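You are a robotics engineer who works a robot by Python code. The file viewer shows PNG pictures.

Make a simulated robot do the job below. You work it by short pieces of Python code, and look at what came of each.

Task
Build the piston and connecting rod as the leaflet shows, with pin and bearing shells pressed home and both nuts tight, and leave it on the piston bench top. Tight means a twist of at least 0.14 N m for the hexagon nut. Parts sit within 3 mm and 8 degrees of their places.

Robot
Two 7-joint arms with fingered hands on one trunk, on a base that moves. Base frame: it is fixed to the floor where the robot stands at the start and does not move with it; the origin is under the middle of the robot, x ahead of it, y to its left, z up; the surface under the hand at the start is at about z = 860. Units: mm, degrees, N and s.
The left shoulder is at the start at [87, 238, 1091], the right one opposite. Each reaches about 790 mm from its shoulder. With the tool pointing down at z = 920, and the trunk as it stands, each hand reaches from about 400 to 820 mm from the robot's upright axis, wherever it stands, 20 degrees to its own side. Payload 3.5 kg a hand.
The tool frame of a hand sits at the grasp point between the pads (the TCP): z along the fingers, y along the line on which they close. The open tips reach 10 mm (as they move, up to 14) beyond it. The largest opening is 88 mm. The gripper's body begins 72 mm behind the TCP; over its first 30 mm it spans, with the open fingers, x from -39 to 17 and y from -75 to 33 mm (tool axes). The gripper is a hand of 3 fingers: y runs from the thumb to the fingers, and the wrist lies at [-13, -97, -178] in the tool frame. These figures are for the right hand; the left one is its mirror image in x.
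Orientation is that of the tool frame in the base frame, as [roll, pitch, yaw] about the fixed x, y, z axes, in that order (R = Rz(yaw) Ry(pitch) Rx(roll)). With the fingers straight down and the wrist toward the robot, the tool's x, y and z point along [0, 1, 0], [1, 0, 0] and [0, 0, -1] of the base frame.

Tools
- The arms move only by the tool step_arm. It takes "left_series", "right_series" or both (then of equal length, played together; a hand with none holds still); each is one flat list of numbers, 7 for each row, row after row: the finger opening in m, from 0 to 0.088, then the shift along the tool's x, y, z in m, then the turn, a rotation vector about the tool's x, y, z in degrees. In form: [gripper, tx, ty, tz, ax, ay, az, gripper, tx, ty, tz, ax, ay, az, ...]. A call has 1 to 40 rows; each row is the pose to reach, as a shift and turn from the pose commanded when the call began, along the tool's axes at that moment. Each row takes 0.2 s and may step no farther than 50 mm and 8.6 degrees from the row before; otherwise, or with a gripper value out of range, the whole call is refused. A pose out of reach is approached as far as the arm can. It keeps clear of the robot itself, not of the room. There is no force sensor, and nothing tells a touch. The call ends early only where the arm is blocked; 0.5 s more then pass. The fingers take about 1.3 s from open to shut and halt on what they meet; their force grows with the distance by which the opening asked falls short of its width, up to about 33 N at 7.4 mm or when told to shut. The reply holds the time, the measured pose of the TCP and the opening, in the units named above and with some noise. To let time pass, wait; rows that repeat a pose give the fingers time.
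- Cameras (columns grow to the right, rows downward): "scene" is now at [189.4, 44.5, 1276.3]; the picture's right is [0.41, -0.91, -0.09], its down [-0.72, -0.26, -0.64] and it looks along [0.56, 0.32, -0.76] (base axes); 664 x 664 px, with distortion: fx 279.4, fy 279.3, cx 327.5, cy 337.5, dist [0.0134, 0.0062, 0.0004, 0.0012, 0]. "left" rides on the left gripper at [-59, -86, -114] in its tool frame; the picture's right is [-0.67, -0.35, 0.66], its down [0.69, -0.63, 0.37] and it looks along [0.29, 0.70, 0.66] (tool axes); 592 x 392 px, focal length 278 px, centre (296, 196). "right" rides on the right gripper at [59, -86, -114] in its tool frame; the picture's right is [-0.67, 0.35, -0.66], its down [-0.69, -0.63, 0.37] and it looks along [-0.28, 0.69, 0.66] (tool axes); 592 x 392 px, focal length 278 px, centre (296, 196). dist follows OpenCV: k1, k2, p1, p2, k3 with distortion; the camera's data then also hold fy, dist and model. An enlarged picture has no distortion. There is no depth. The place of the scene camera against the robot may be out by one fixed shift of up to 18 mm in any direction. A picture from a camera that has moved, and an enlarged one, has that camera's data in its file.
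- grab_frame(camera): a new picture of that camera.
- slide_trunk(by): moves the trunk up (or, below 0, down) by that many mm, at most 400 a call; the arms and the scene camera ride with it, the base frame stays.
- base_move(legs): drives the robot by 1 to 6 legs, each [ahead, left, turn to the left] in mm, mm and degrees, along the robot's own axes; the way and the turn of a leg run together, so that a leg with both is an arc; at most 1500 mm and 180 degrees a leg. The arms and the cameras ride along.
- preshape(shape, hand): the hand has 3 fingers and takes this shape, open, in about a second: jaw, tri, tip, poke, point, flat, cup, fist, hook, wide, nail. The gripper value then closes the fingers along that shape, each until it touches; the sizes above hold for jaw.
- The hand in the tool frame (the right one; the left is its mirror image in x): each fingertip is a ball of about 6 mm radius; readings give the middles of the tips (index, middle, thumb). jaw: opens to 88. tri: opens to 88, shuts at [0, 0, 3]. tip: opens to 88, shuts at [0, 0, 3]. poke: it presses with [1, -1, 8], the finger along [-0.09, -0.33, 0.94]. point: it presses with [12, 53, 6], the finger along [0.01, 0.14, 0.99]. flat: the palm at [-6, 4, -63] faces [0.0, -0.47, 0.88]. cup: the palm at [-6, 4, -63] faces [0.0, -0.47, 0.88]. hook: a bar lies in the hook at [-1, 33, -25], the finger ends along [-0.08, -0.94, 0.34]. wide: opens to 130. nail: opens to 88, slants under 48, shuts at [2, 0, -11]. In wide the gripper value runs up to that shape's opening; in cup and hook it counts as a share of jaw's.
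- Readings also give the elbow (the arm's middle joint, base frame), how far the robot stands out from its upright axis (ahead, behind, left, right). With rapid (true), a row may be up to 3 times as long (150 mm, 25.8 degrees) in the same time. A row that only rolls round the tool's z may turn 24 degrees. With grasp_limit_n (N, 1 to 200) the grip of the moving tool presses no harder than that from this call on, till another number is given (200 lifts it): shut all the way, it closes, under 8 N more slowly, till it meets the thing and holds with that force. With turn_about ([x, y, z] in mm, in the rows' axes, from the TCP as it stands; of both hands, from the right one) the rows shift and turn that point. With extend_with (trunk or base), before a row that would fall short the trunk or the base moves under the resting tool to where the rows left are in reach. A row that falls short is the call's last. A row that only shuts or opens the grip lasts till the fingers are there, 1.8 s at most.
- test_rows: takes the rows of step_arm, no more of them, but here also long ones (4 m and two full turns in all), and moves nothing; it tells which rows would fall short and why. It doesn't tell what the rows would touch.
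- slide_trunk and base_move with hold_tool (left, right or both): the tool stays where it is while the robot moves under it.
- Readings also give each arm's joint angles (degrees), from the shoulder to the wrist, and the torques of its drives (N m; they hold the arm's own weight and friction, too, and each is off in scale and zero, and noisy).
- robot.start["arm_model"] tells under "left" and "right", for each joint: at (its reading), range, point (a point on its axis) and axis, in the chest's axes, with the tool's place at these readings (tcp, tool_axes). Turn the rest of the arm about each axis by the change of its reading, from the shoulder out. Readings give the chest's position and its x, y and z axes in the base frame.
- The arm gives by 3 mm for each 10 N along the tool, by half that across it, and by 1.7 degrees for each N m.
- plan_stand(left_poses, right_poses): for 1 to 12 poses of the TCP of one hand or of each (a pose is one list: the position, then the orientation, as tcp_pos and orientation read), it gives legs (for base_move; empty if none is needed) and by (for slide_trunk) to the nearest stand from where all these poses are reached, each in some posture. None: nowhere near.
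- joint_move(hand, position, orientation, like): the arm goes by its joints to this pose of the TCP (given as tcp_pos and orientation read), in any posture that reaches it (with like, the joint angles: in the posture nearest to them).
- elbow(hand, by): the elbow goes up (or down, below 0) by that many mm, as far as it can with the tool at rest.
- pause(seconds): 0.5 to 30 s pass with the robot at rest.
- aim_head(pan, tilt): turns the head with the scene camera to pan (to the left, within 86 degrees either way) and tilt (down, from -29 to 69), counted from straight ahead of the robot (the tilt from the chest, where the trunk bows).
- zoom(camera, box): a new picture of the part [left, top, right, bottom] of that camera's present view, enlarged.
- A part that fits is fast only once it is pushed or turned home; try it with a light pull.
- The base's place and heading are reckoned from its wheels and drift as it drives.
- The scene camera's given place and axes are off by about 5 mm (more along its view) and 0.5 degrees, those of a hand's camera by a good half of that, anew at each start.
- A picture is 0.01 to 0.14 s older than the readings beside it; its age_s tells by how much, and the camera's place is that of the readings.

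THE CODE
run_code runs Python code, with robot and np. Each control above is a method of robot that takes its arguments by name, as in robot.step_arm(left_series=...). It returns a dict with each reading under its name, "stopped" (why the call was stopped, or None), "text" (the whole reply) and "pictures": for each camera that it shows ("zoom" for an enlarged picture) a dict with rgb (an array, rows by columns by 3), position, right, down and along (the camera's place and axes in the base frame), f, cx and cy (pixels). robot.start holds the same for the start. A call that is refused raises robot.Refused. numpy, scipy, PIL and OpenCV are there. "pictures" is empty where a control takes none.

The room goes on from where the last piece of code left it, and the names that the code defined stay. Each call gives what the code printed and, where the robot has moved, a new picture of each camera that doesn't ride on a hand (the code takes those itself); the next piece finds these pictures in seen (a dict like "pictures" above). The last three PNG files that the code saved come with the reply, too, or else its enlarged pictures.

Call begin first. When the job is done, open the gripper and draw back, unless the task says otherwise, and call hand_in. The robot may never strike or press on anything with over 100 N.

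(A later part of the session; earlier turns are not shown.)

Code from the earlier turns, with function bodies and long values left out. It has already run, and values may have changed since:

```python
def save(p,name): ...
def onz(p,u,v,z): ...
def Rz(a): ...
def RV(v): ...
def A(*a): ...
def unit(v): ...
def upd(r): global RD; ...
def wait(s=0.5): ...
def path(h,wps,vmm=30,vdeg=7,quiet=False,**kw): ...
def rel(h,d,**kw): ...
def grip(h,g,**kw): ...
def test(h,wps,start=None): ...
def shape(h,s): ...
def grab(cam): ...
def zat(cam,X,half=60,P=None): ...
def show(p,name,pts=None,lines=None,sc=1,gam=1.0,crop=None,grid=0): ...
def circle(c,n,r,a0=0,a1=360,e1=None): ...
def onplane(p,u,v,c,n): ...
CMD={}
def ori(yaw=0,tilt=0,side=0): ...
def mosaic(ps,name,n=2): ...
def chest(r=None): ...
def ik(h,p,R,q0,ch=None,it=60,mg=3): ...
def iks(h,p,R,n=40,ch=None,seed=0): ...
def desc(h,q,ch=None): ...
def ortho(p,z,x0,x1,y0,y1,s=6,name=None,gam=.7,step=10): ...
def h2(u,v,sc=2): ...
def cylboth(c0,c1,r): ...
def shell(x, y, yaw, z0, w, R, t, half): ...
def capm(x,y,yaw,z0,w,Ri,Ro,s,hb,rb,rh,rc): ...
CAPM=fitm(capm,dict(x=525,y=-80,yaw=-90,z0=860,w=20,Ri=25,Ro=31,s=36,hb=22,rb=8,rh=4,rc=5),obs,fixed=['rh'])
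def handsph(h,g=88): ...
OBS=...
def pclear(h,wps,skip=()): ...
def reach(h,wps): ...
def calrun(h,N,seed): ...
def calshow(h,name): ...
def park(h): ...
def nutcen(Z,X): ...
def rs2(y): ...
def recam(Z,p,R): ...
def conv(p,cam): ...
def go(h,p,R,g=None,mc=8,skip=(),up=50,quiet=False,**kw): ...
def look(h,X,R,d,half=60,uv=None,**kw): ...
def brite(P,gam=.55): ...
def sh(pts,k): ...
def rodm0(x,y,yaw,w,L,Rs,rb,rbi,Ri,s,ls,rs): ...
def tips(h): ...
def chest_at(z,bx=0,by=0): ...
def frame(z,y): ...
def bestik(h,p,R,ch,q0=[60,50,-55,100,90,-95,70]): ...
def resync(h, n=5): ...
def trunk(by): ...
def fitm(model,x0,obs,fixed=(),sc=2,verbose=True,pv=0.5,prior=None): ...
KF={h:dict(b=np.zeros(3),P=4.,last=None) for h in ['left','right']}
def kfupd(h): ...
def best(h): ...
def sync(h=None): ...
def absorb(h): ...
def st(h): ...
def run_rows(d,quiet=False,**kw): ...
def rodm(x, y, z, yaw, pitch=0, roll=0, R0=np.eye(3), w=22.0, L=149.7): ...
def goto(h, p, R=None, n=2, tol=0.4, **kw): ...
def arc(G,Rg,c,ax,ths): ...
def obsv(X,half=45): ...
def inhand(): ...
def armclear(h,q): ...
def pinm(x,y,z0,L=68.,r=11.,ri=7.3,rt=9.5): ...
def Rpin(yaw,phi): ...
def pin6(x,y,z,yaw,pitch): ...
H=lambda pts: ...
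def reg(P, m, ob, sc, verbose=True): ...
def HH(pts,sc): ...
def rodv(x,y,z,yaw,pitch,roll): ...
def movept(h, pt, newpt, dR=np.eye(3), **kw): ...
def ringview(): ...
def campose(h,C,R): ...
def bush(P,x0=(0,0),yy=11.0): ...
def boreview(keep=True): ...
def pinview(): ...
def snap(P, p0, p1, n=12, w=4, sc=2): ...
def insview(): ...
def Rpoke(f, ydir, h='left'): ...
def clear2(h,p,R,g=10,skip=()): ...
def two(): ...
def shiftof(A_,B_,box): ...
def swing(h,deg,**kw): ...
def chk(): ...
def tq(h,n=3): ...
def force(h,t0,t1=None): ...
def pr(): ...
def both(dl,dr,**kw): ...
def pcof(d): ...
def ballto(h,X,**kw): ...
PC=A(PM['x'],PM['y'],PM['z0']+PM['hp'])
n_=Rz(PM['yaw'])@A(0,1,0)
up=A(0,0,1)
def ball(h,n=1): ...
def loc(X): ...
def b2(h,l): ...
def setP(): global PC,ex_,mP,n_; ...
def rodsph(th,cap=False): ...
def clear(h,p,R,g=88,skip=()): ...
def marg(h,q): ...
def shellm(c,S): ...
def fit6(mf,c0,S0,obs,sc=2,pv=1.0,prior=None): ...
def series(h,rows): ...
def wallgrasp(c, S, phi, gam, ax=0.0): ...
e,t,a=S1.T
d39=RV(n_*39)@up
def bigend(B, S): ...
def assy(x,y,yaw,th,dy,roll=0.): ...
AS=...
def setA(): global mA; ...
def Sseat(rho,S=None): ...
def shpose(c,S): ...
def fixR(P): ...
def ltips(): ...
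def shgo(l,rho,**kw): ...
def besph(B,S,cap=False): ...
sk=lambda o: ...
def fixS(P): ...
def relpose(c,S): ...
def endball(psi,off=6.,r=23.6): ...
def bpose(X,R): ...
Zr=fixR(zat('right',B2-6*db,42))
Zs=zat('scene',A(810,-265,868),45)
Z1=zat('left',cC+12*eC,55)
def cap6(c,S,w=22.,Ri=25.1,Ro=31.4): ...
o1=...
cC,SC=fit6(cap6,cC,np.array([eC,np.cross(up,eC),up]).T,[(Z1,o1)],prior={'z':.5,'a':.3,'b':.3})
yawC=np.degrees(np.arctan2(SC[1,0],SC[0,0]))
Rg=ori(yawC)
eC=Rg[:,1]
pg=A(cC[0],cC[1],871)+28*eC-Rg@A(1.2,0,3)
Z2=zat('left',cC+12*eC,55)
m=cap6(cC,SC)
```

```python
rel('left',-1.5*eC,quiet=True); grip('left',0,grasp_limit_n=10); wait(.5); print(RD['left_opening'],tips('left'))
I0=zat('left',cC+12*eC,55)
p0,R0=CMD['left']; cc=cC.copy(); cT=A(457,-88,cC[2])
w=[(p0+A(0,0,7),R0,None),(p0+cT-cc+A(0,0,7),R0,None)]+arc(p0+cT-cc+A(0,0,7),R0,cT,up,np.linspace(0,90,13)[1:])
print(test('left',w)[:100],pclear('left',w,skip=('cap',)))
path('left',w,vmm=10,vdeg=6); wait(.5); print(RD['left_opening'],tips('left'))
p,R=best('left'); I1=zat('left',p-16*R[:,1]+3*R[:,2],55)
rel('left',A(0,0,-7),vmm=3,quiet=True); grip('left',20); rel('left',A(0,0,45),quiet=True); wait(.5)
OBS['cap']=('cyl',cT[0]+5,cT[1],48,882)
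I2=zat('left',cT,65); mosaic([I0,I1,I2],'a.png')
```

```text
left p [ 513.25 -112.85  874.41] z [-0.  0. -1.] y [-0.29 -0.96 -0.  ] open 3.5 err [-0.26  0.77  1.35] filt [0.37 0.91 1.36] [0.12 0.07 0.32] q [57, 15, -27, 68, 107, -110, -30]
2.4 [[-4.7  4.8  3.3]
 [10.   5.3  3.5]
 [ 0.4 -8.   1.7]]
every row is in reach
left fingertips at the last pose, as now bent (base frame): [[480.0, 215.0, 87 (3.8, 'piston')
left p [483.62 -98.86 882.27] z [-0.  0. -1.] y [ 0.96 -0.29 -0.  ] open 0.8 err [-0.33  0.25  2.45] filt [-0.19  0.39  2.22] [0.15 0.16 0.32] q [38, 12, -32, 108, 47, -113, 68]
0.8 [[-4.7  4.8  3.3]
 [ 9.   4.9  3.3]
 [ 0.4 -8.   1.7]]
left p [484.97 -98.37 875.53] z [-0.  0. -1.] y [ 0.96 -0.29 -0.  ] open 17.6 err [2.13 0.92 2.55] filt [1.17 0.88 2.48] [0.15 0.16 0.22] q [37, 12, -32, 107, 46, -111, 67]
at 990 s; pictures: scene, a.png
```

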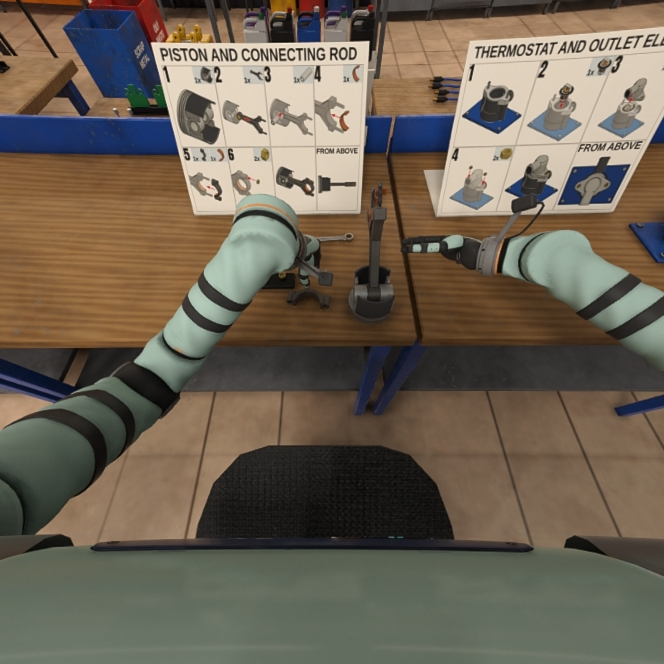

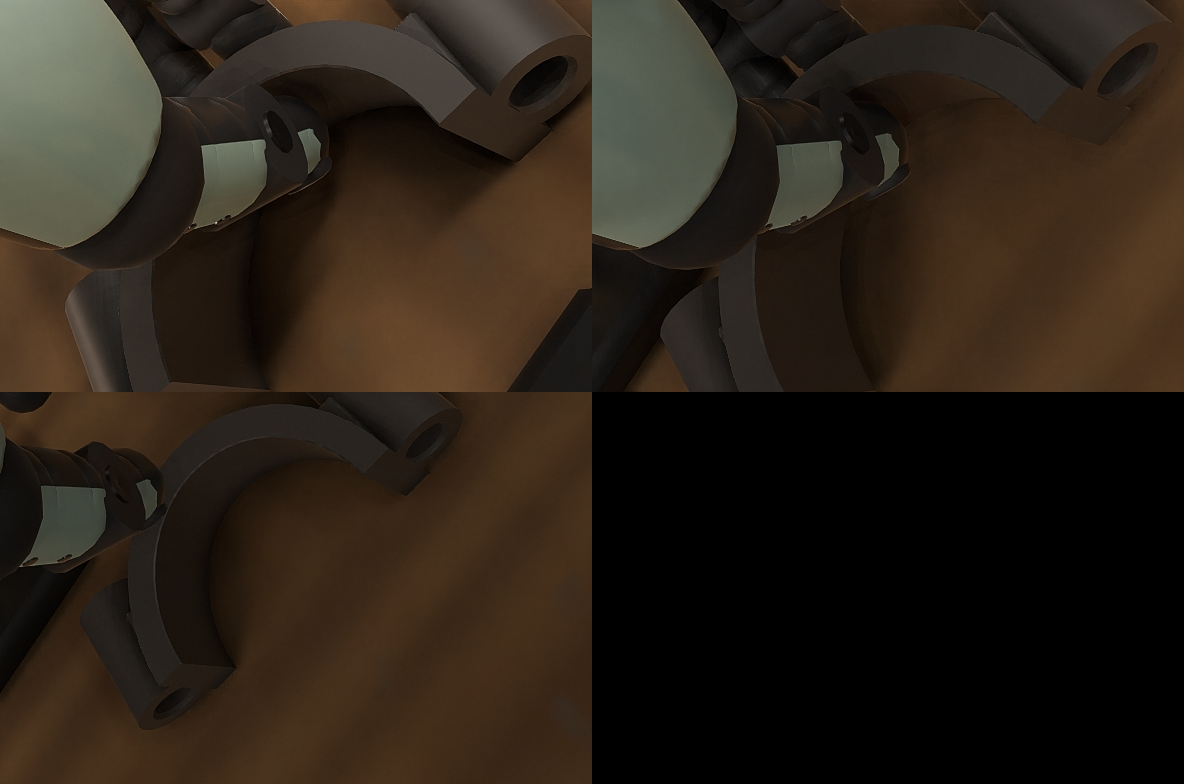

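```python
oI=[('ti0',[(368,469-392)]),('bi0',[(405,494-392)]),('ti1',[(178,663-392)]),('bi1',[(236,668-392)]),('ti',[(155,570-392),(190,480-392),(280,437-392)]),('to',[(129,580-392),(170,460-392),(290,404-392)])]
cC,SC=fit6(cap6,A(457,-88,870),Rz(-17),[(I2,oI)],sc=1,prior={'z':.5,'a':.3,'b':.3}); print(cC,SC[:,0])
path('left',[(A(470,-60,1020),None,None),(A(450,110,1060),ori(-30),None)])
c2=A(795,-281,868.5); e2=Rz(73)@A(1,0,0); t2=np.cross(up,e2)
def crowngrasp(h,c,e,tilt,z=870.5,r=23.9):
    R=RV(e*tilt)@frame(-up,e); return A(c[0],c[1],z)+r*e-R@A(1.5*(1 if h=='left' else -1),0,3),R
pg,Rg=crowngrasp('right',c2,e2,-15); print(Rg[:,2],pg,clear('right',pg,Rg,12,skip=('sh2',)))
print(test('right',[(A(600,-340,1000),Rg,12),(pg+A(0,0,50),Rg,12),(pg,Rg,12)]))
```

```text
x=1.34(0.16), y=-1.62(0.10), z=0.11(0.30), a=0.99(0.38), b=-0.12(0.26), c=8.41(0.25)
rms [('ti0', 0.69), ('bi0', 0.26), ('ti1', 0.66), ('bi1', 0.18), ('ti', 0.43), ('to', 0.24)] views []
[458.34 -89.62 870.11] [ 0.99 -0.15  0.  ]
left p [ 449.36  110.76 1062.38] z [ 0.  0. -1.] y [ 0.87 -0.5   0.  ] open 18.5 err [-1.05  0.67  2.4 ] filt [-0.64  0.76  2.38] [ 0.12 -0.19 -0.1 ] q [41, 46, 2, 125, 113, -134, 66]
[ 0.25 -0.08 -0.97] [ 799.86 -257.49  873.01] (-12.0, 'leaf')
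right hand would fall short: row 6, 7 (row 6: the arm is stretched; short by 97.0 mm and 0.0 degrees; the last pose is in reach with the trunk moved by -200.0 mm; with extend_with the robot looks for a place from which the rows are in reach)
right fingertips at the last pose, as now bent (base frame): [[813.0, 149.0, 867.0], [827.0, 148.0, 871.0], [811.0, 95.0, 870.0]]
at 992 s; pictures: scene
```

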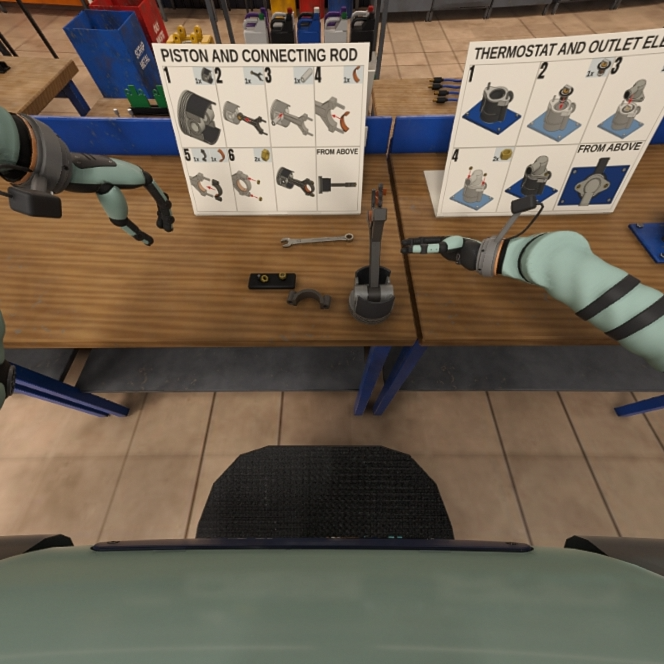

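```python
X=onz(Zs,*h2(315,721,1.5),859.5); print('leaflet corner',X)
X2=onplane(Zs,*h2(350,0,1.5),X,unit(A(-1,0,.41))); print(X2)
Sc=grab('scene'); print(onplane(Sc,371,43,X,unit(A(-1,0,.41))), onz(Sc,437,216,859.5),onz(Sc,424,171,859.5))
go('right',A(560,-350,1020),ori(50,-15),12)
def trunkh(by):
    r=upd(robot.slide_trunk(by=by,hold_tool='both')); wait(.5); sync(); print(chest()[0],r['stopped'])
print(chest()[0]); trunkh(-190); st('left'); st('right')
```

```text
leaflet corner [ 743.89 -217.13  859.5 ]
[ 796.43 -215.45  987.64]
[ 856.36 -216.94 1133.8 ] [ 731.34 -409.89  859.5 ] [ 918.96 -408.24  859.5 ]
right p [ 560.48 -349.12 1019.1 ] z [ 0.17  0.2  -0.97] y [0.62 0.74 0.26] open 12.7 err [ 0.72  1.05 -1.1 ] filt [ 0.48  0.88 -0.9 ] [ 0.01 -0.14  0.  ] q [47, 60, -22, 98, 106, -70, 1]
[   8.44 -126.3  1172.6 ]
[  93.26 -126.72  960.4 ] None
left p [ 449.28  111.33 1063.3 ] z [ 0.  0. -1.] y [ 0.87 -0.5   0.  ] open 18.5 err [0. 0. 0.] filt [0. 0. 0.] [0. 0. 0.] q [100, 84, -11, 116, 157, -136, 85]
right p [ 558.58 -347.34 1019.8 ] z [ 0.17  0.2  -0.97] y [0.62 0.74 0.26] open 12.7 err [0. 0. 0.] filt [0. 0. 0.] [0. 0. 0.] q [84, 82, -15, 105, 132, -91, 27]
at 1000 s; pictures: scene
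```

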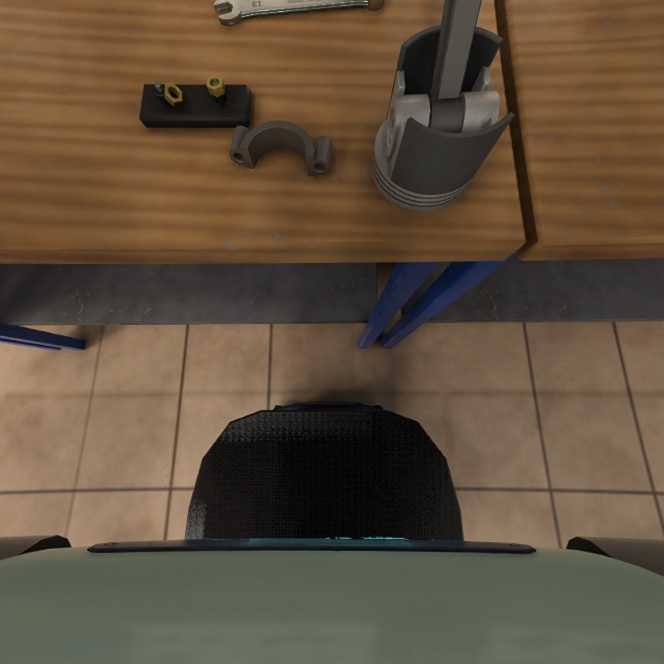

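```python
upd(robot.aim_head(pan=-15,tilt=15))
def wallpinch(h,c,e,phi,tilt,side=0,z=870.5,r=23.9):
    rr=Rz(phi)@e; tt=np.cross(up,rr); R=RV(tt*side)@RV(rr*tilt)@frame(-up,rr); return A(c[0],c[1],z)+r*rr-R@A(1.5*(1 if h=='left' else -1),0,3),R
for phi,tilt,side in [(-30,0,0),(-30,0,-10),(-30,-8,-10),(-40,0,-8),(-20,-8,-10)]:
    pg,Rg=wallpinch('right',c2,e2,phi,tilt,side); q,ok=ik('right',pg,Rg,np.array(RD['right_joint angles']))
    print(phi,tilt,side,Rg[:,2],clear('right',pg,Rg,12,skip=('sh2','table')),ok,desc('right',q),armclear('right',q))
for h in ['left','right']: q=np.array(RD[h+'_joint angles']); print(desc(h,q),armclear(h,q))
```

```text
-30 0 0 [ 0.  0. -1.] (4.2, 'leaf') False q [119, 25, -31, 6, 93, -84, -16] mg 4 elbow [451, -338, 1017] wrist [736, -337, 1048] (64.0, 'piston')
-30 0 -10 [ 0.13  0.12 -0.98] (9.5, 'leaf') True q [105, 34, -31, 34, 97, -79, -8] mg 32 elbow [453, -405, 959] wrist [727, -359, 1032] (49.5, 'table')
-30 -8 -10 [ 0.22  0.02 -0.98] (5.2, 'leaf') True q [101, 37, -33, 47, 89, -76, -2] mg 45 elbow [449, -422, 942] wrist [710, -341, 1032] (32.0, 'table')
-40 0 -8 [ 0.12  0.08 -0.99] (15.4, 'leaf') True q [105, 36, -36, 40, 91, -77, 8] mg 38 elbow [452, -411, 957] wrist [719, -343, 1036] (46.8, 'table')
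-20 -8 -10 [ 0.21  0.05 -0.98] (0.4, 'leaf') True q [103, 35, -30, 39, 97, -80, -16] mg 37 elbow [452, -410, 950] wrist [722, -355, 1032] (40.4, 'table')
q [100, 84, -11, 116, 156, -135, 85] mg 8 elbow [316, 351, 1029] wrist [368, 167, 1243] (130.6, 'table')
q [84, 82, -15, 105, 132, -91, 27] mg 32 elbow [314, -617, 983] wrist [475, -467, 1168] (89.9, 'table')
at 1002 s; pictures: scene
```

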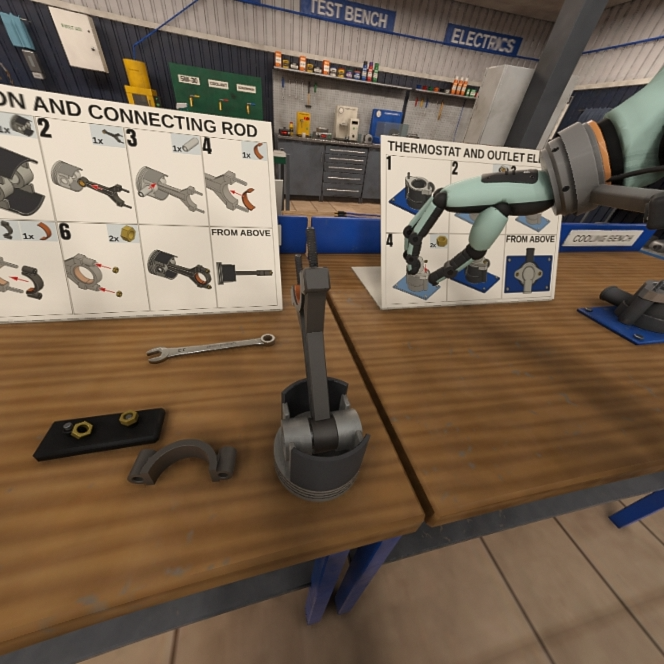

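```python
pg,Rg=wallpinch('right',c2,e2,-35,0,-9)
w=[(A(700,-330,950),Rg,12),(pg+A(-30,-25,45),Rg,12)]; print(test('right',w+[(pg,Rg,12)])[:200],pclear('right',w,skip=('sh2',)))
path('right',w[:1]); q=np.array(RD['right_joint angles']); print(desc('right',q),armclear('right',q))
wait(.5); Z1=zat('right',c2+10*e2,40)
path('right',w[1:]); q=np.array(RD['right_joint angles']); print(desc('right',q),armclear('right',q))
wait(.6); Z2=zat('right',c2+10*e2,40); show(Z1,'a.png',sc=2,gam=.8); show(Z2,'b.png',sc=2,gam=.8)
```

```text
every row is in reach
right fingertips at the last pose, as now bent (base frame): [[833.0, 126.0, 871.0], [845.0, 118.0, 871.0], [821.0, 105.0, 868.0]] (29.2, 'leaf2')
right p [ 700.94 -330.82  948.38] z [ 0.11  0.09 -0.99] y [0.78 0.61 0.14] open 12.7 err [ 1.17 -1.01 -2.  ] filt [ 0.94 -0.82 -1.62] [-0.35  0.61  0.1 ] q [95, 62, -32, 81, 110, -92, 26]
q [95, 62, -32, 81, 110, -92, 26] mg 54 elbow [398, -540, 961] wrist [610, -418, 1112] (51.1, 'table')
right p [ 783.77 -289.75  917.86] z [ 0.12  0.09 -0.99] y [0.78 0.61 0.15] open 12.7 err [ 1.32  1.14 -0.26] filt [ 1.23  0.64 -0.61] [-0.11  0.3   0.1 ] q [103, 45, -34, 53, 100, -86, 11]
q [103, 45, -34, 53, 100, -86, 11] mg 51 elbow [442, -456, 964] wrist [692, -378, 1081] (53.9, 'table')
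at 1006 s; pictures: scene, a.png, b.png
```

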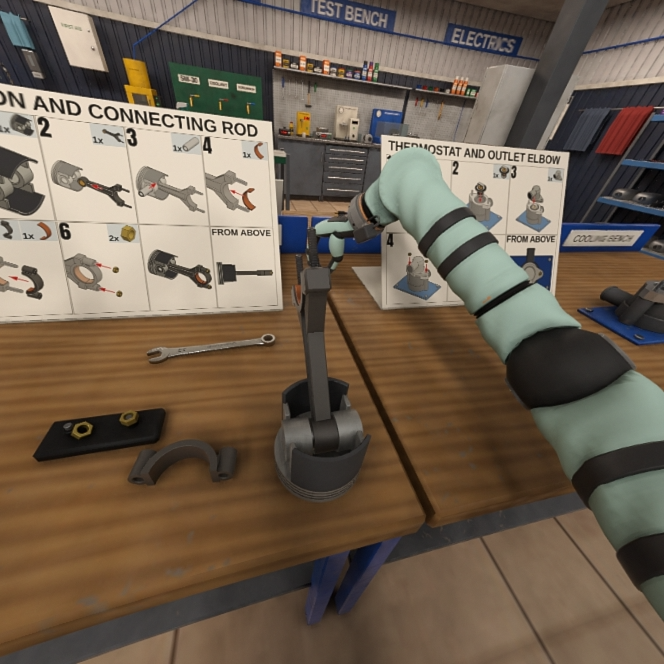

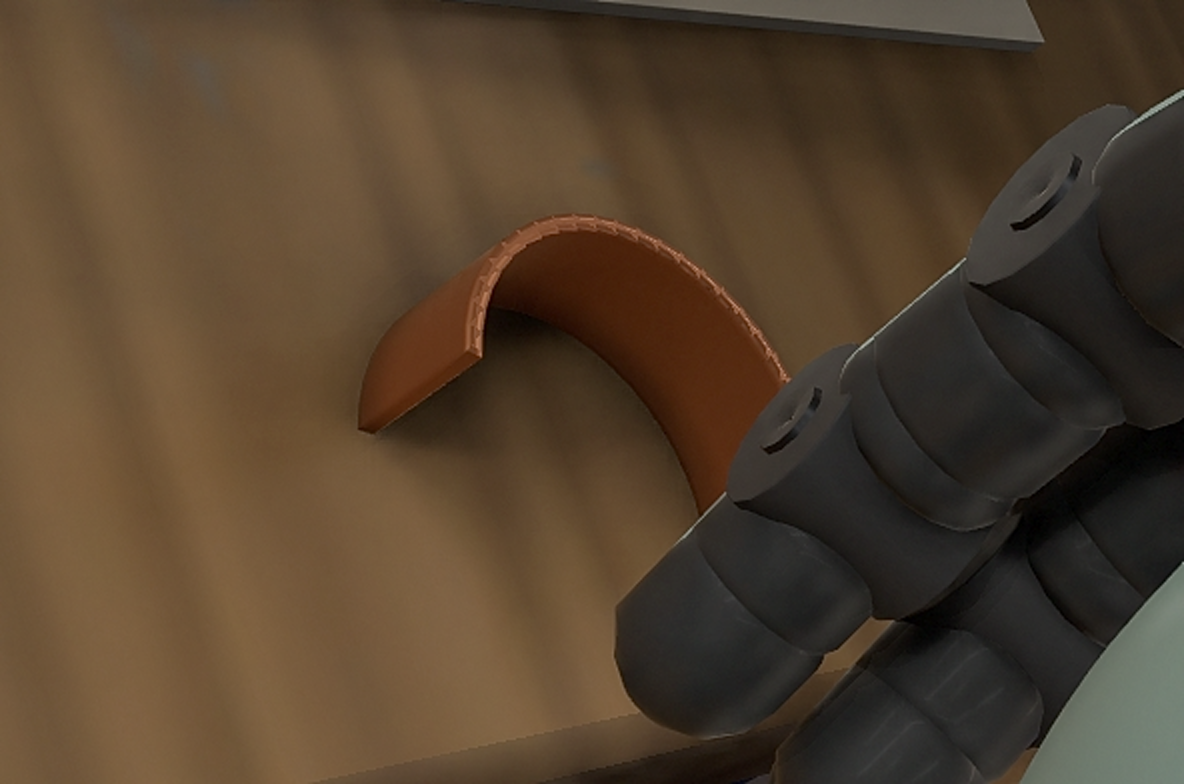

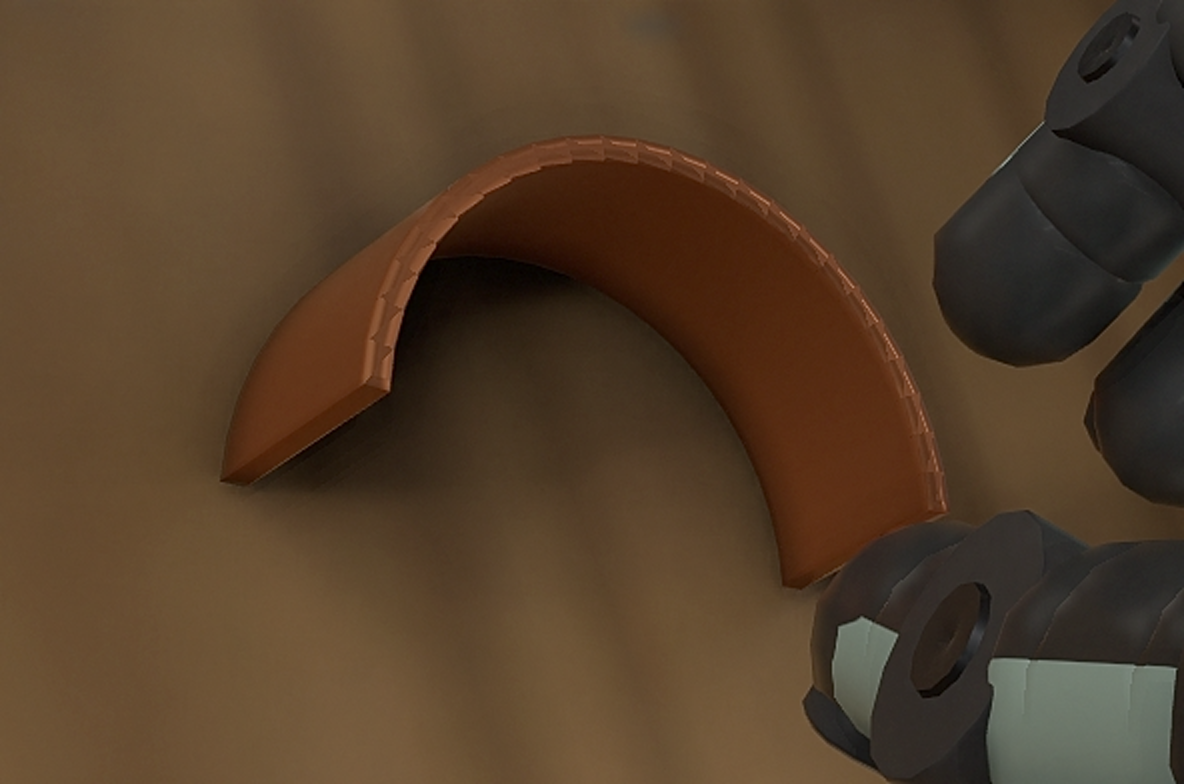

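```python
o1=[('to1',[(465,351)]),('ti1',[(482,358)]),('bo1',[(358,430)]),('bi1',[(374,434)]),('to',[(490,255),(580,214),(690,260),(770,350)]),('bi',[(520,310),(620,375),(690,485)])]
o2=[('to1',[(362,384)]),('ti1',[(390,391)]),('bo1',[(219,480)]),('bi1',[(247,486)]),('to0',[(947,513)]),('ti0',[(926,515)]),('bi0',[(783,586)]),('to',[(400,250),(480,170),(600,135),(750,187),(870,305),(935,450)]),('bi',[(480,256),(600,290),(720,395),(775,520)])]
c2,S2=fit6(shellm,c2,Rz(73),[(Z1,o1),(Z2,o2)],prior={'z':.2,'a':.3,'b':.3}); print(c2,S2[:,0])
Z2R=reg(Z2,shellm(c2,S2),o2,2); offR=Z2R['position']-Z2['position']; e2=unit(S2[:,0]*A(1,1,0))
pg,Rg=wallpinch('right',c2,e2,-33,0,-8,z=870)
b=offR+KF['right']['b']
path('right',[(pg+A(0,0,28)-b,Rg,12)],vmm=12); wait(.6); b=offR+KF['right']['b']
path('right',[(pg-b,Rg,12)],vmm=6); wait(.6)
Z3=zat('right',c2+10*e2,40); m=shellm(c2-offR,S2); p,R=best('right')
X=(p+offR+tips('right')@R.T-c2)@S2; print(np.c_[np.hypot(X[:,0],X[:,1]),np.degrees(np.arctan2(X[:,1],X[:,0])),X[:,2]])
show(Z3,'a.png',sc=2,gam=.8,lines=[m['to'],m['bi']])
```

```text
x=0.01(0.80), y=1.83(0.74), z=0.01(0.19), a=-0.33(0.15), b=-0.40(0.17), c=-4.53(0.15)
rms [('to1', 0.05), ('ti1', 0.11), ('bo1', 0.11), ('bi1', 0.11), ('to', 0.17), ('bi', 0.12), ('to1', 0.05), ('ti1', 0.08), ('bo1', 0.1), ('bi1', 0.08), ('to0', 0.07), ('ti0', 0.35), ('bi0', 0.07), ('to', 0.12), ('bi', 0.26)] views [[-0.2, -0.4, 0.5], [0.2, 0.4, -0.7]]
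[ 795.01 -279.17  868.51] [0.37 0.93 0.01]
reg right [ 0.11  0.42 -0.61] 0.17
right p [ 813.6  -267.25  900.27] z [ 0.11  0.08 -0.99] y [0.81 0.58 0.14] open 12.7 err [ 1.9  -1.84 -2.12] filt [ 1.84 -1.51 -1.95] [-0.28  0.05  0.13] q [108, 37, -36, 38, 95, -81, 5]
right p [ 812.38 -264.21  874.13] z [ 0.11  0.08 -0.99] y [0.81 0.58 0.14] open 12.7 err [ 0.42 -0.54 -0.93] filt [ 1.07 -0.99 -1.4 ] [-0.28  0.05  0.13] q [104, 37, -36, 42, 94, -78, 6]
[[ 35.63 -20.2    2.74]
 [ 35.36 -42.94   3.18]
 [ 10.08 -17.87   1.37]]
at 1010 s; pictures: scene, a.png
```

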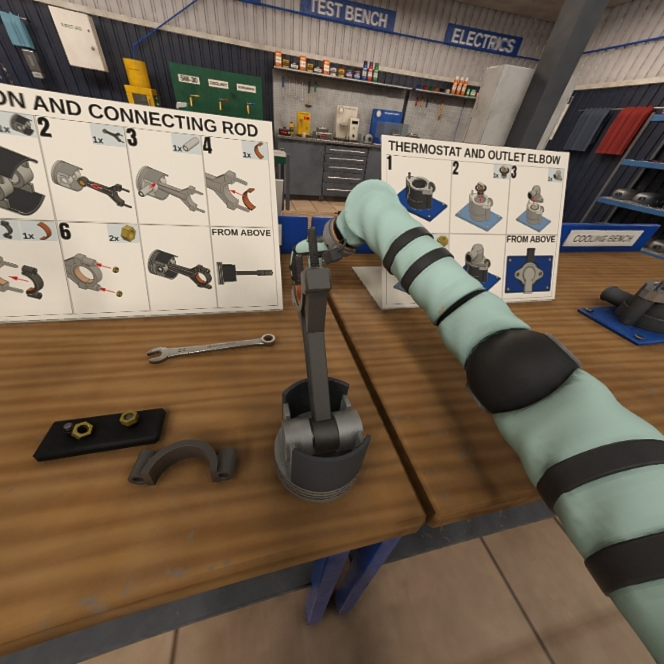

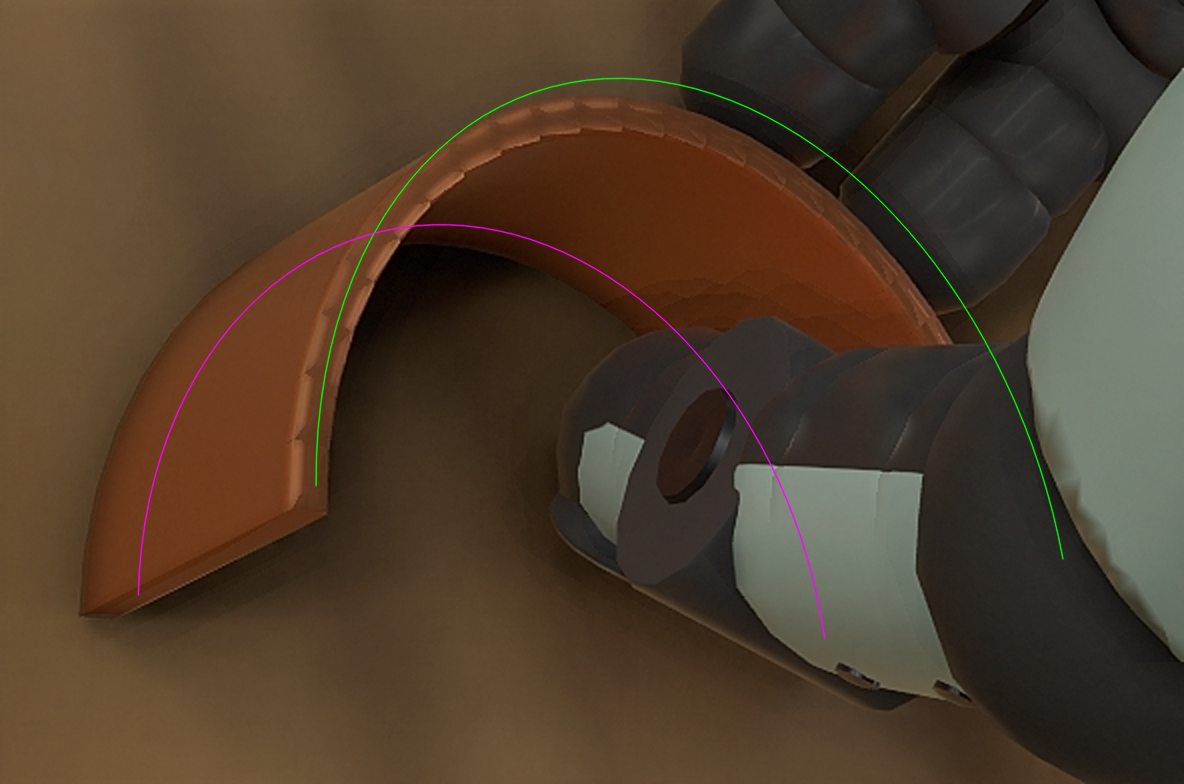

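```python
rel('right',A(0,0,-1),quiet=True); grip('right',4,grasp_limit_n=5); grip('right',0.3,grasp_limit_n=5); wait(.6); print(tips('right'),RD['right_opening'])
p,R=best('right'); I0=zat('right',p+R@A(0,-12,3),40)
path('right',[(CMD['right'][0]+A(0,0,12),None,None),(CMD['right'][0]+A(-60,10,18),None,None)],vmm=6); wait(.6)
p,R=best('right'); I1=zat('right',p+R@A(0,-12,3),40)
path('right',[(CMD['right'][0]+A(-60,-5,6),None,None)],vmm=8); wait(1.5)
q=np.array(RD['right_joint angles']); print(desc('right',q),armclear('right',q))
p,R=best('right'); I2=zat('right',p+R@A(0,-12,3),40); mosaic([I0,I1,I2],'a.png'); OBS.pop('sh2',None)
```

```text
right p [ 812.08 -264.68  873.52] z [ 0.11  0.08 -0.99] y [0.81 0.58 0.14] open 4.8 err [ 0.32 -2.15 -0.43] filt [ 0.77 -1.46 -1.01] [-0.28  0.05  0.13] q [104, 37, -36, 42, 94, -78, 6]
right p [ 812.08 -264.68  873.52] z [ 0.11  0.08 -0.99] y [0.81 0.58 0.14] open 0.0 err [ 0.42 -2.17 -0.63] filt [ 0.77 -1.46 -1.01] [-0.28  0.05  0.13] q [104, 37, -36, 42, 94, -78, 6]
[[  4.2   4.6   3. ]
 [-10.4   4.3   2.5]
 [ -0.3  -5.    1.3]] 0.0
right p [ 752.53 -254.8   891.51] z [ 0.11  0.08 -0.99] y [0.81 0.58 0.14] open 0.0 err [ 1.55 -1.67 -1.03] filt [ 1.22 -1.58 -1.02] [-0.28  0.05  0.13] q [97, 47, -37, 70, 95, -85, 26]
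right p [ 692.66 -260.32  897.78] z [ 0.11  0.08 -0.99] y [0.8  0.58 0.14] open 0.0 err [ 1.33 -2.39 -0.63] filt [ 1.35 -2.1  -0.75] [-0.22 -0.04  0.23] q [92, 55, -36, 89, 97, -88, 38]
q [92, 56, -36, 89, 97, -88, 38] mg 55 elbow [412, -518, 934] wrist [599, -342, 1064] (24.5, 'table')
at 1022 s; pictures: scene, a.png
```

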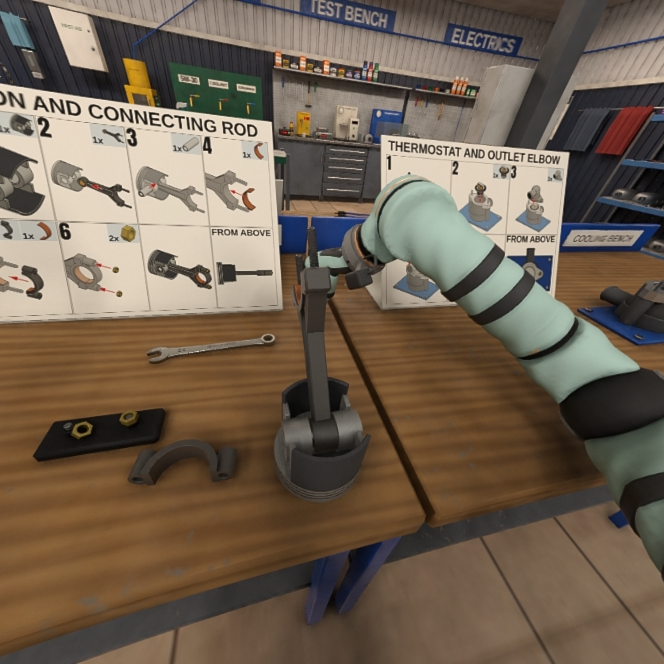

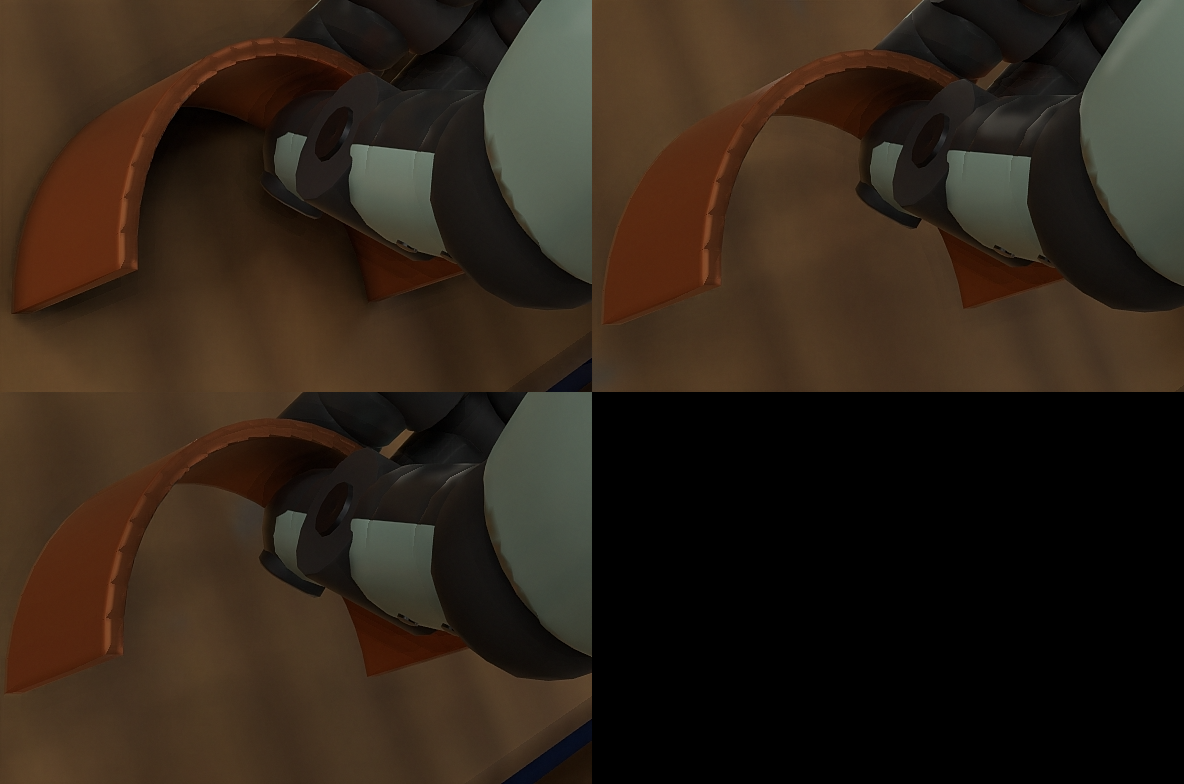

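```python
path('right',[(CMD['right'][0]+A(-10,-45,12),None,None)],vmm=10,quiet=True)
trunkh(190); upd(robot.aim_head(pan=0,tilt=55)); st('right'); st('left')
p,R=best('right'); I3=zat('right',p+R@A(0,-12,3),40)
yawC=np.degrees(np.arctan2(SC[1,0],SC[0,0])); eC=Rz(yawC)@A(1,0,0); print(yawC)
cD=cC-21*eC; pd,Rd=wallpinch('right',cD,eC,-33,0,-8,z=870)
R0_=Rz(-10-35.5)@Rg
w=[(A(620,-350,925),None,None),(A(470,-350,950),R0_,None),(A(440,-300,985),R0_,None),(A(440,-150,985),Rd,None),(pd+A(0,0,50),Rd,None)]
print(test('right',w+[(pd,Rd,None)])[:300],pclear('right',w)); show(I3,'a.png',sc=2,gam=.8)
```

```text
[   8.96 -124.56 1172.9 ] None
right p [ 681.86 -304.8   908.23] z [ 0.11  0.08 -0.99] y [0.8  0.58 0.14] open 0.0 err [ 0.1  -0.02  0.3 ] filt [ 0.08 -0.01  0.23] [0. 0. 0.] q [63, 38, -40, 60, 86, -59, 2]
left p [ 451.32  111.63 1061.62] z [ 0. -0. -1.] y [ 0.87 -0.5   0.  ] open 18.5 err [ 1.42 -0.57  2.1 ] filt [ 1.09 -0.44  1.62] [0. 0. 0.] q [42, 46, 2, 125, 113, -134, 66]
-8.595373055440366
right hand would fall short: row 6, 7 (row 6: the arm would meet the robot's body; short by 53.0 mm and 0.0 degrees; another posture of the arm reaches the last pose; with extend_with the robot looks for a place from which the rows are in reach)
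right fingertips at the last pose, as now bent (base f (19.1, 'rod')
at 1028 s; pictures: scene, a.png
```

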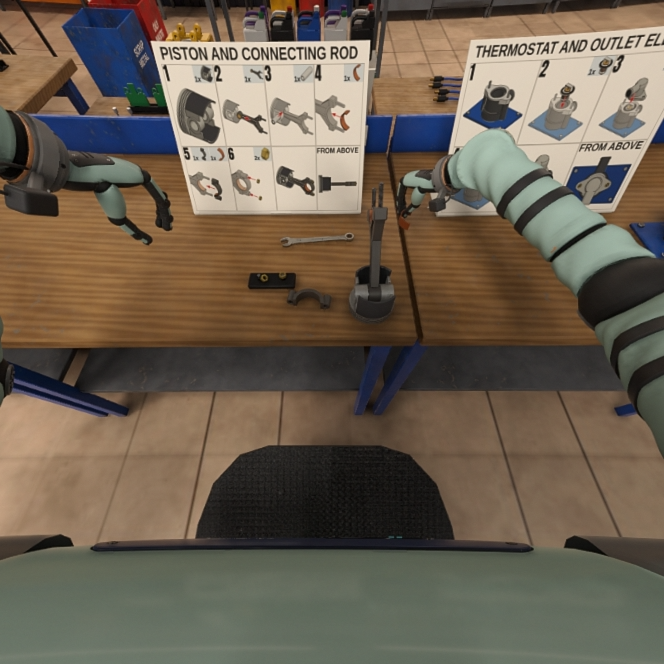

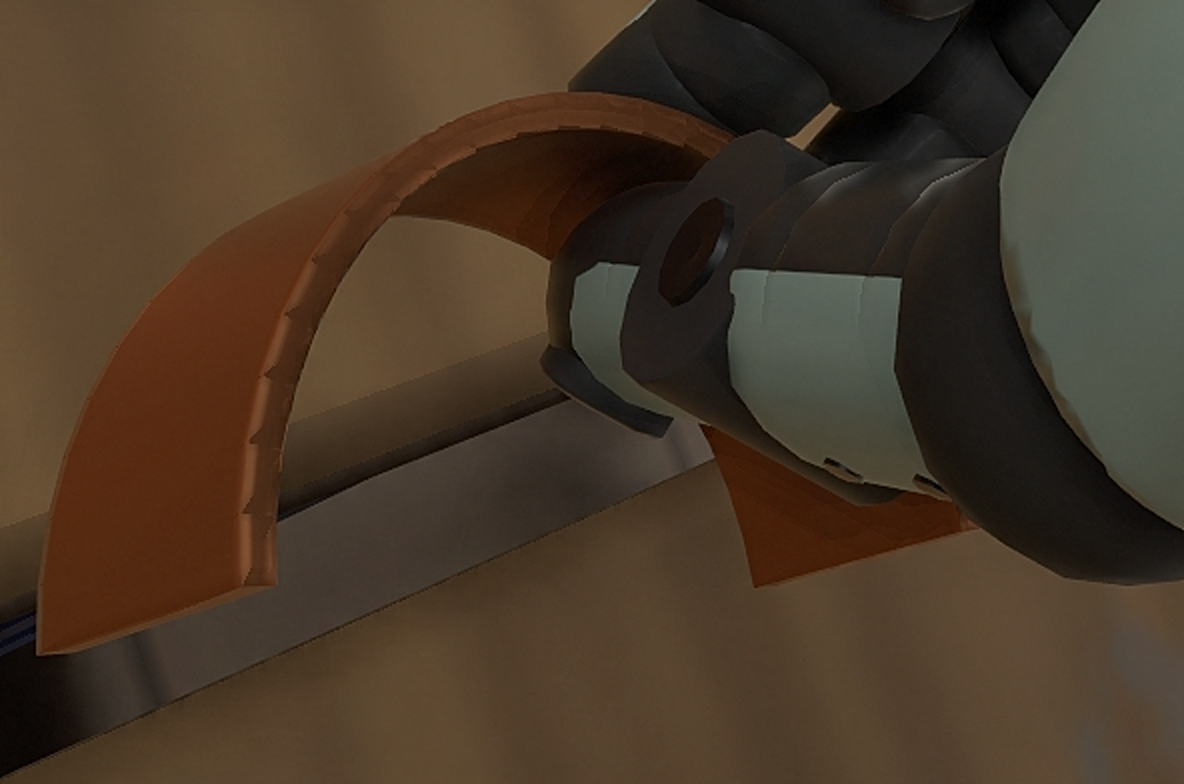

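```python
oS=[('to1',[(243,588)]),('ti1',[(277,585)]),('bo1',[(36,656)]),('bi0',[(753,588)]),('to',[(255,400),(320,240),(440,125),(570,92),(700,122)]),('bi',[(420,216),(520,246),(725,490)]),('bo',[(50,510),(100,375),(200,255)])]
p,R=best('right'); c4,S4=fit6(shellm,p+R@(Rg.T@(c2-pg)),R@Rg.T@S2,[(I3,oS)]); crelR=R.T@(c4-p); SrelR=R.T@S4; print(crelR,S4)
def shposeR(c,yaw): R=Rz(yaw)@SrelR.T; return c-R@crelR,R
for yaw in (-8,0,8,16,24):
    pd,Rd=shposeR(A(cD[0],cD[1],868.7),yaw)
    w=[(A(620,-350,925),None,None),(A(470,-350,950),R0_,None),(A(440,-300,985),R0_,None),(A(440,-150,985),Rd,None),(pd+A(0,0,50),Rd,None),(pd,Rd,None)]
    print(yaw,Rd[:,2],test('right',w)[:110])
print([desc('right',q) for q in iks('right',*shposeR(A(cD[0],cD[1],868.7),-8))[:5]])
```

```text
x=2.59(0.32), y=-0.55(0.07), z=-2.31(0.38), a=-1.03(0.20), b=-3.94(0.29), c=6.33(0.20)
rms [('to1', 0.08), ('ti1', 0.02), ('bo1', 0.03), ('bi0', 0.05), ('to', 0.07), ('bi', 0.1), ('bo', 0.08)] views []
[ -3.45 -22.42   3.69] [[ 0.26 -0.97 -0.05]
 [ 0.96  0.26 -0.06]
 [ 0.07 -0.03  1.  ]]
-8 [ 0.03 -0.06 -1.  ] every row is in reach
right fingertips at the last pose, as now bent (base frame): [[455.0, 216.0, 873.0], [44
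0 [ 0.03 -0.06 -1.  ] every row is in reach
right fingertips at the last pose, as now bent (base frame): [[456.0, 220.0, 873.0], [44
8 [ 0.04 -0.05 -1.  ] every row is in reach
right fingertips at the last pose, as now bent (base frame): [[457.0, 224.0, 873.0], [45
16 [ 0.05 -0.05 -1.  ] every row is in reach
right fingertips at the last pose, as now bent (base frame): [[457.0, 228.0, 873.0], [45
24 [ 0.06 -0.04 -1.  ] every row is in reach
right fingertips at the last pose, as now bent (base frame): [[456.0, 232.0, 873.0], [45
['q [116, 3, -119, 83, -118, 92, -60] mg 26 elbow [337, -233, 1241] wrist [376, -27, 1045]', 'q [103, 8, -105, 83, -142, 112, -71] mg 22 elbow [356, -272, 1194] wrist [376, -27, 1045]', 'q [102, 9, -104, 83, -144, 113, -72] mg 20 elbow [357, -275, 1189] wrist [376, -27, 1045]', 'q [78, 9, -77, 83, 107, -155, -164] mg 8 elbow [344, -310, 1076] wrist [376, -27, 1045]', 'q [95, 10, -96, 83, -159, 125, -81] mg 5 elbow [359, -291, 1158] wrist [376, -27, 1045]']
at 1028 s; pictures: scene
```

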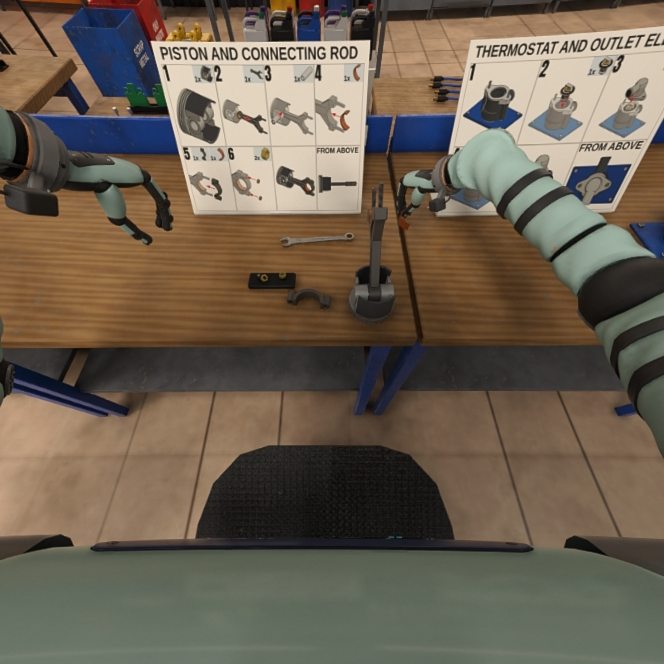

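```python
cD=cC-31*eC; pd,Rd=shposeR(A(cD[0],cD[1],868.7),yawC)
w=[(A(620,-350,925),None,None),(A(470,-350,950),R0_,None),(A(440,-300,985),R0_,None),(A(440,-150,985),Rd,None),(pd+A(0,0,32),Rd,None)]
t=test('right',w+[(pd,Rd,None)]); print(t[:60]); assert t.startswith('every')
path('right',w,vmm=22,vdeg=6); wait(.6)
p,R=best('right'); Zr=zat('right',p+R@A(0,-5,15),55); Zs=zat('scene',cC-12*eC+A(0,0,10),55)
show(Zr,'a.png',sc=2,gam=.7); show(Zs,'b.png',sc=1.5,gam=.7)
```

```text
right hand would fall short: row 6, 7 (row 6: the arm would 
Traceback (most recent call last):
  File "code172", line 3, in <module>
    t=test('right',w+[(pd,Rd,None)]); print(t[:60]); assert t.startswith('every')
                                                            ~~~~~~~~~~~~^^^^^^^^^
AssertionError
at 1028 s; pictures: scene
```

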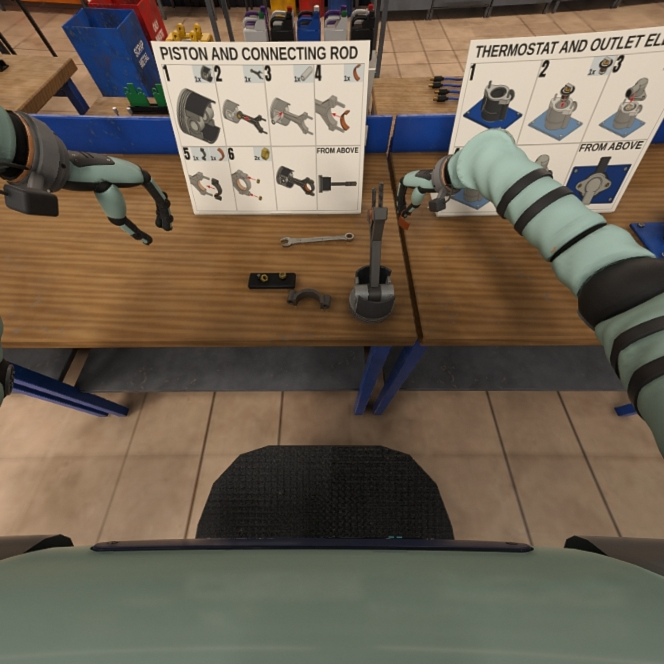

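```python
def plan(yaw):
    pd,Rd=shposeR(A(cD[0],cD[1],868.7),yaw); Rm=Rz(8)@Rd
    return [(A(620,-350,925),None,None),(A(470,-350,950),R0_,None),(A(445,-300,985),R0_,None),(A(445,-170,985),R0_,None),(pd+A(0,0,70),Rm,None),(pd+A(0,0,32),Rd,None),(pd,Rd,None)]
ok=[y for y in (-8,-2,4,10,16,22,28) if test('right',plan(y)).startswith('every')]; print(ok)
yD=min(ok)+6; w=plan(yD); pd,Rd=w[-1][:2]; print(yD,pclear('right',w[:-1]))
path('right',w[:-1],vmm=22,vdeg=6); wait(.6)
p,R=best('right'); Zr=zat('right',p+R@A(0,-5,15),55); Zs=zat('scene',cC-12*eC+A(0,0,10),55)
show(Zr,'a.png',sc=2,gam=.7); show(Zs,'b.png',sc=1.5,gam=.7)
```

```text
[-2, 4, 10, 16, 22, 28]
4 (12.5, 'rod')
right p [447.93 -92.87 908.47] z [ 0.04 -0.06 -1.  ] y [ 0.82 -0.58  0.06] open 0.0 err [0.1  2.18 2.97] filt [0.1  1.99 2.74] [-0.05  0.02 -0.01] q [114, 11, -110, 94, 108, -100, 173]
at 1035 s; pictures: scene, a.png, b.png
```

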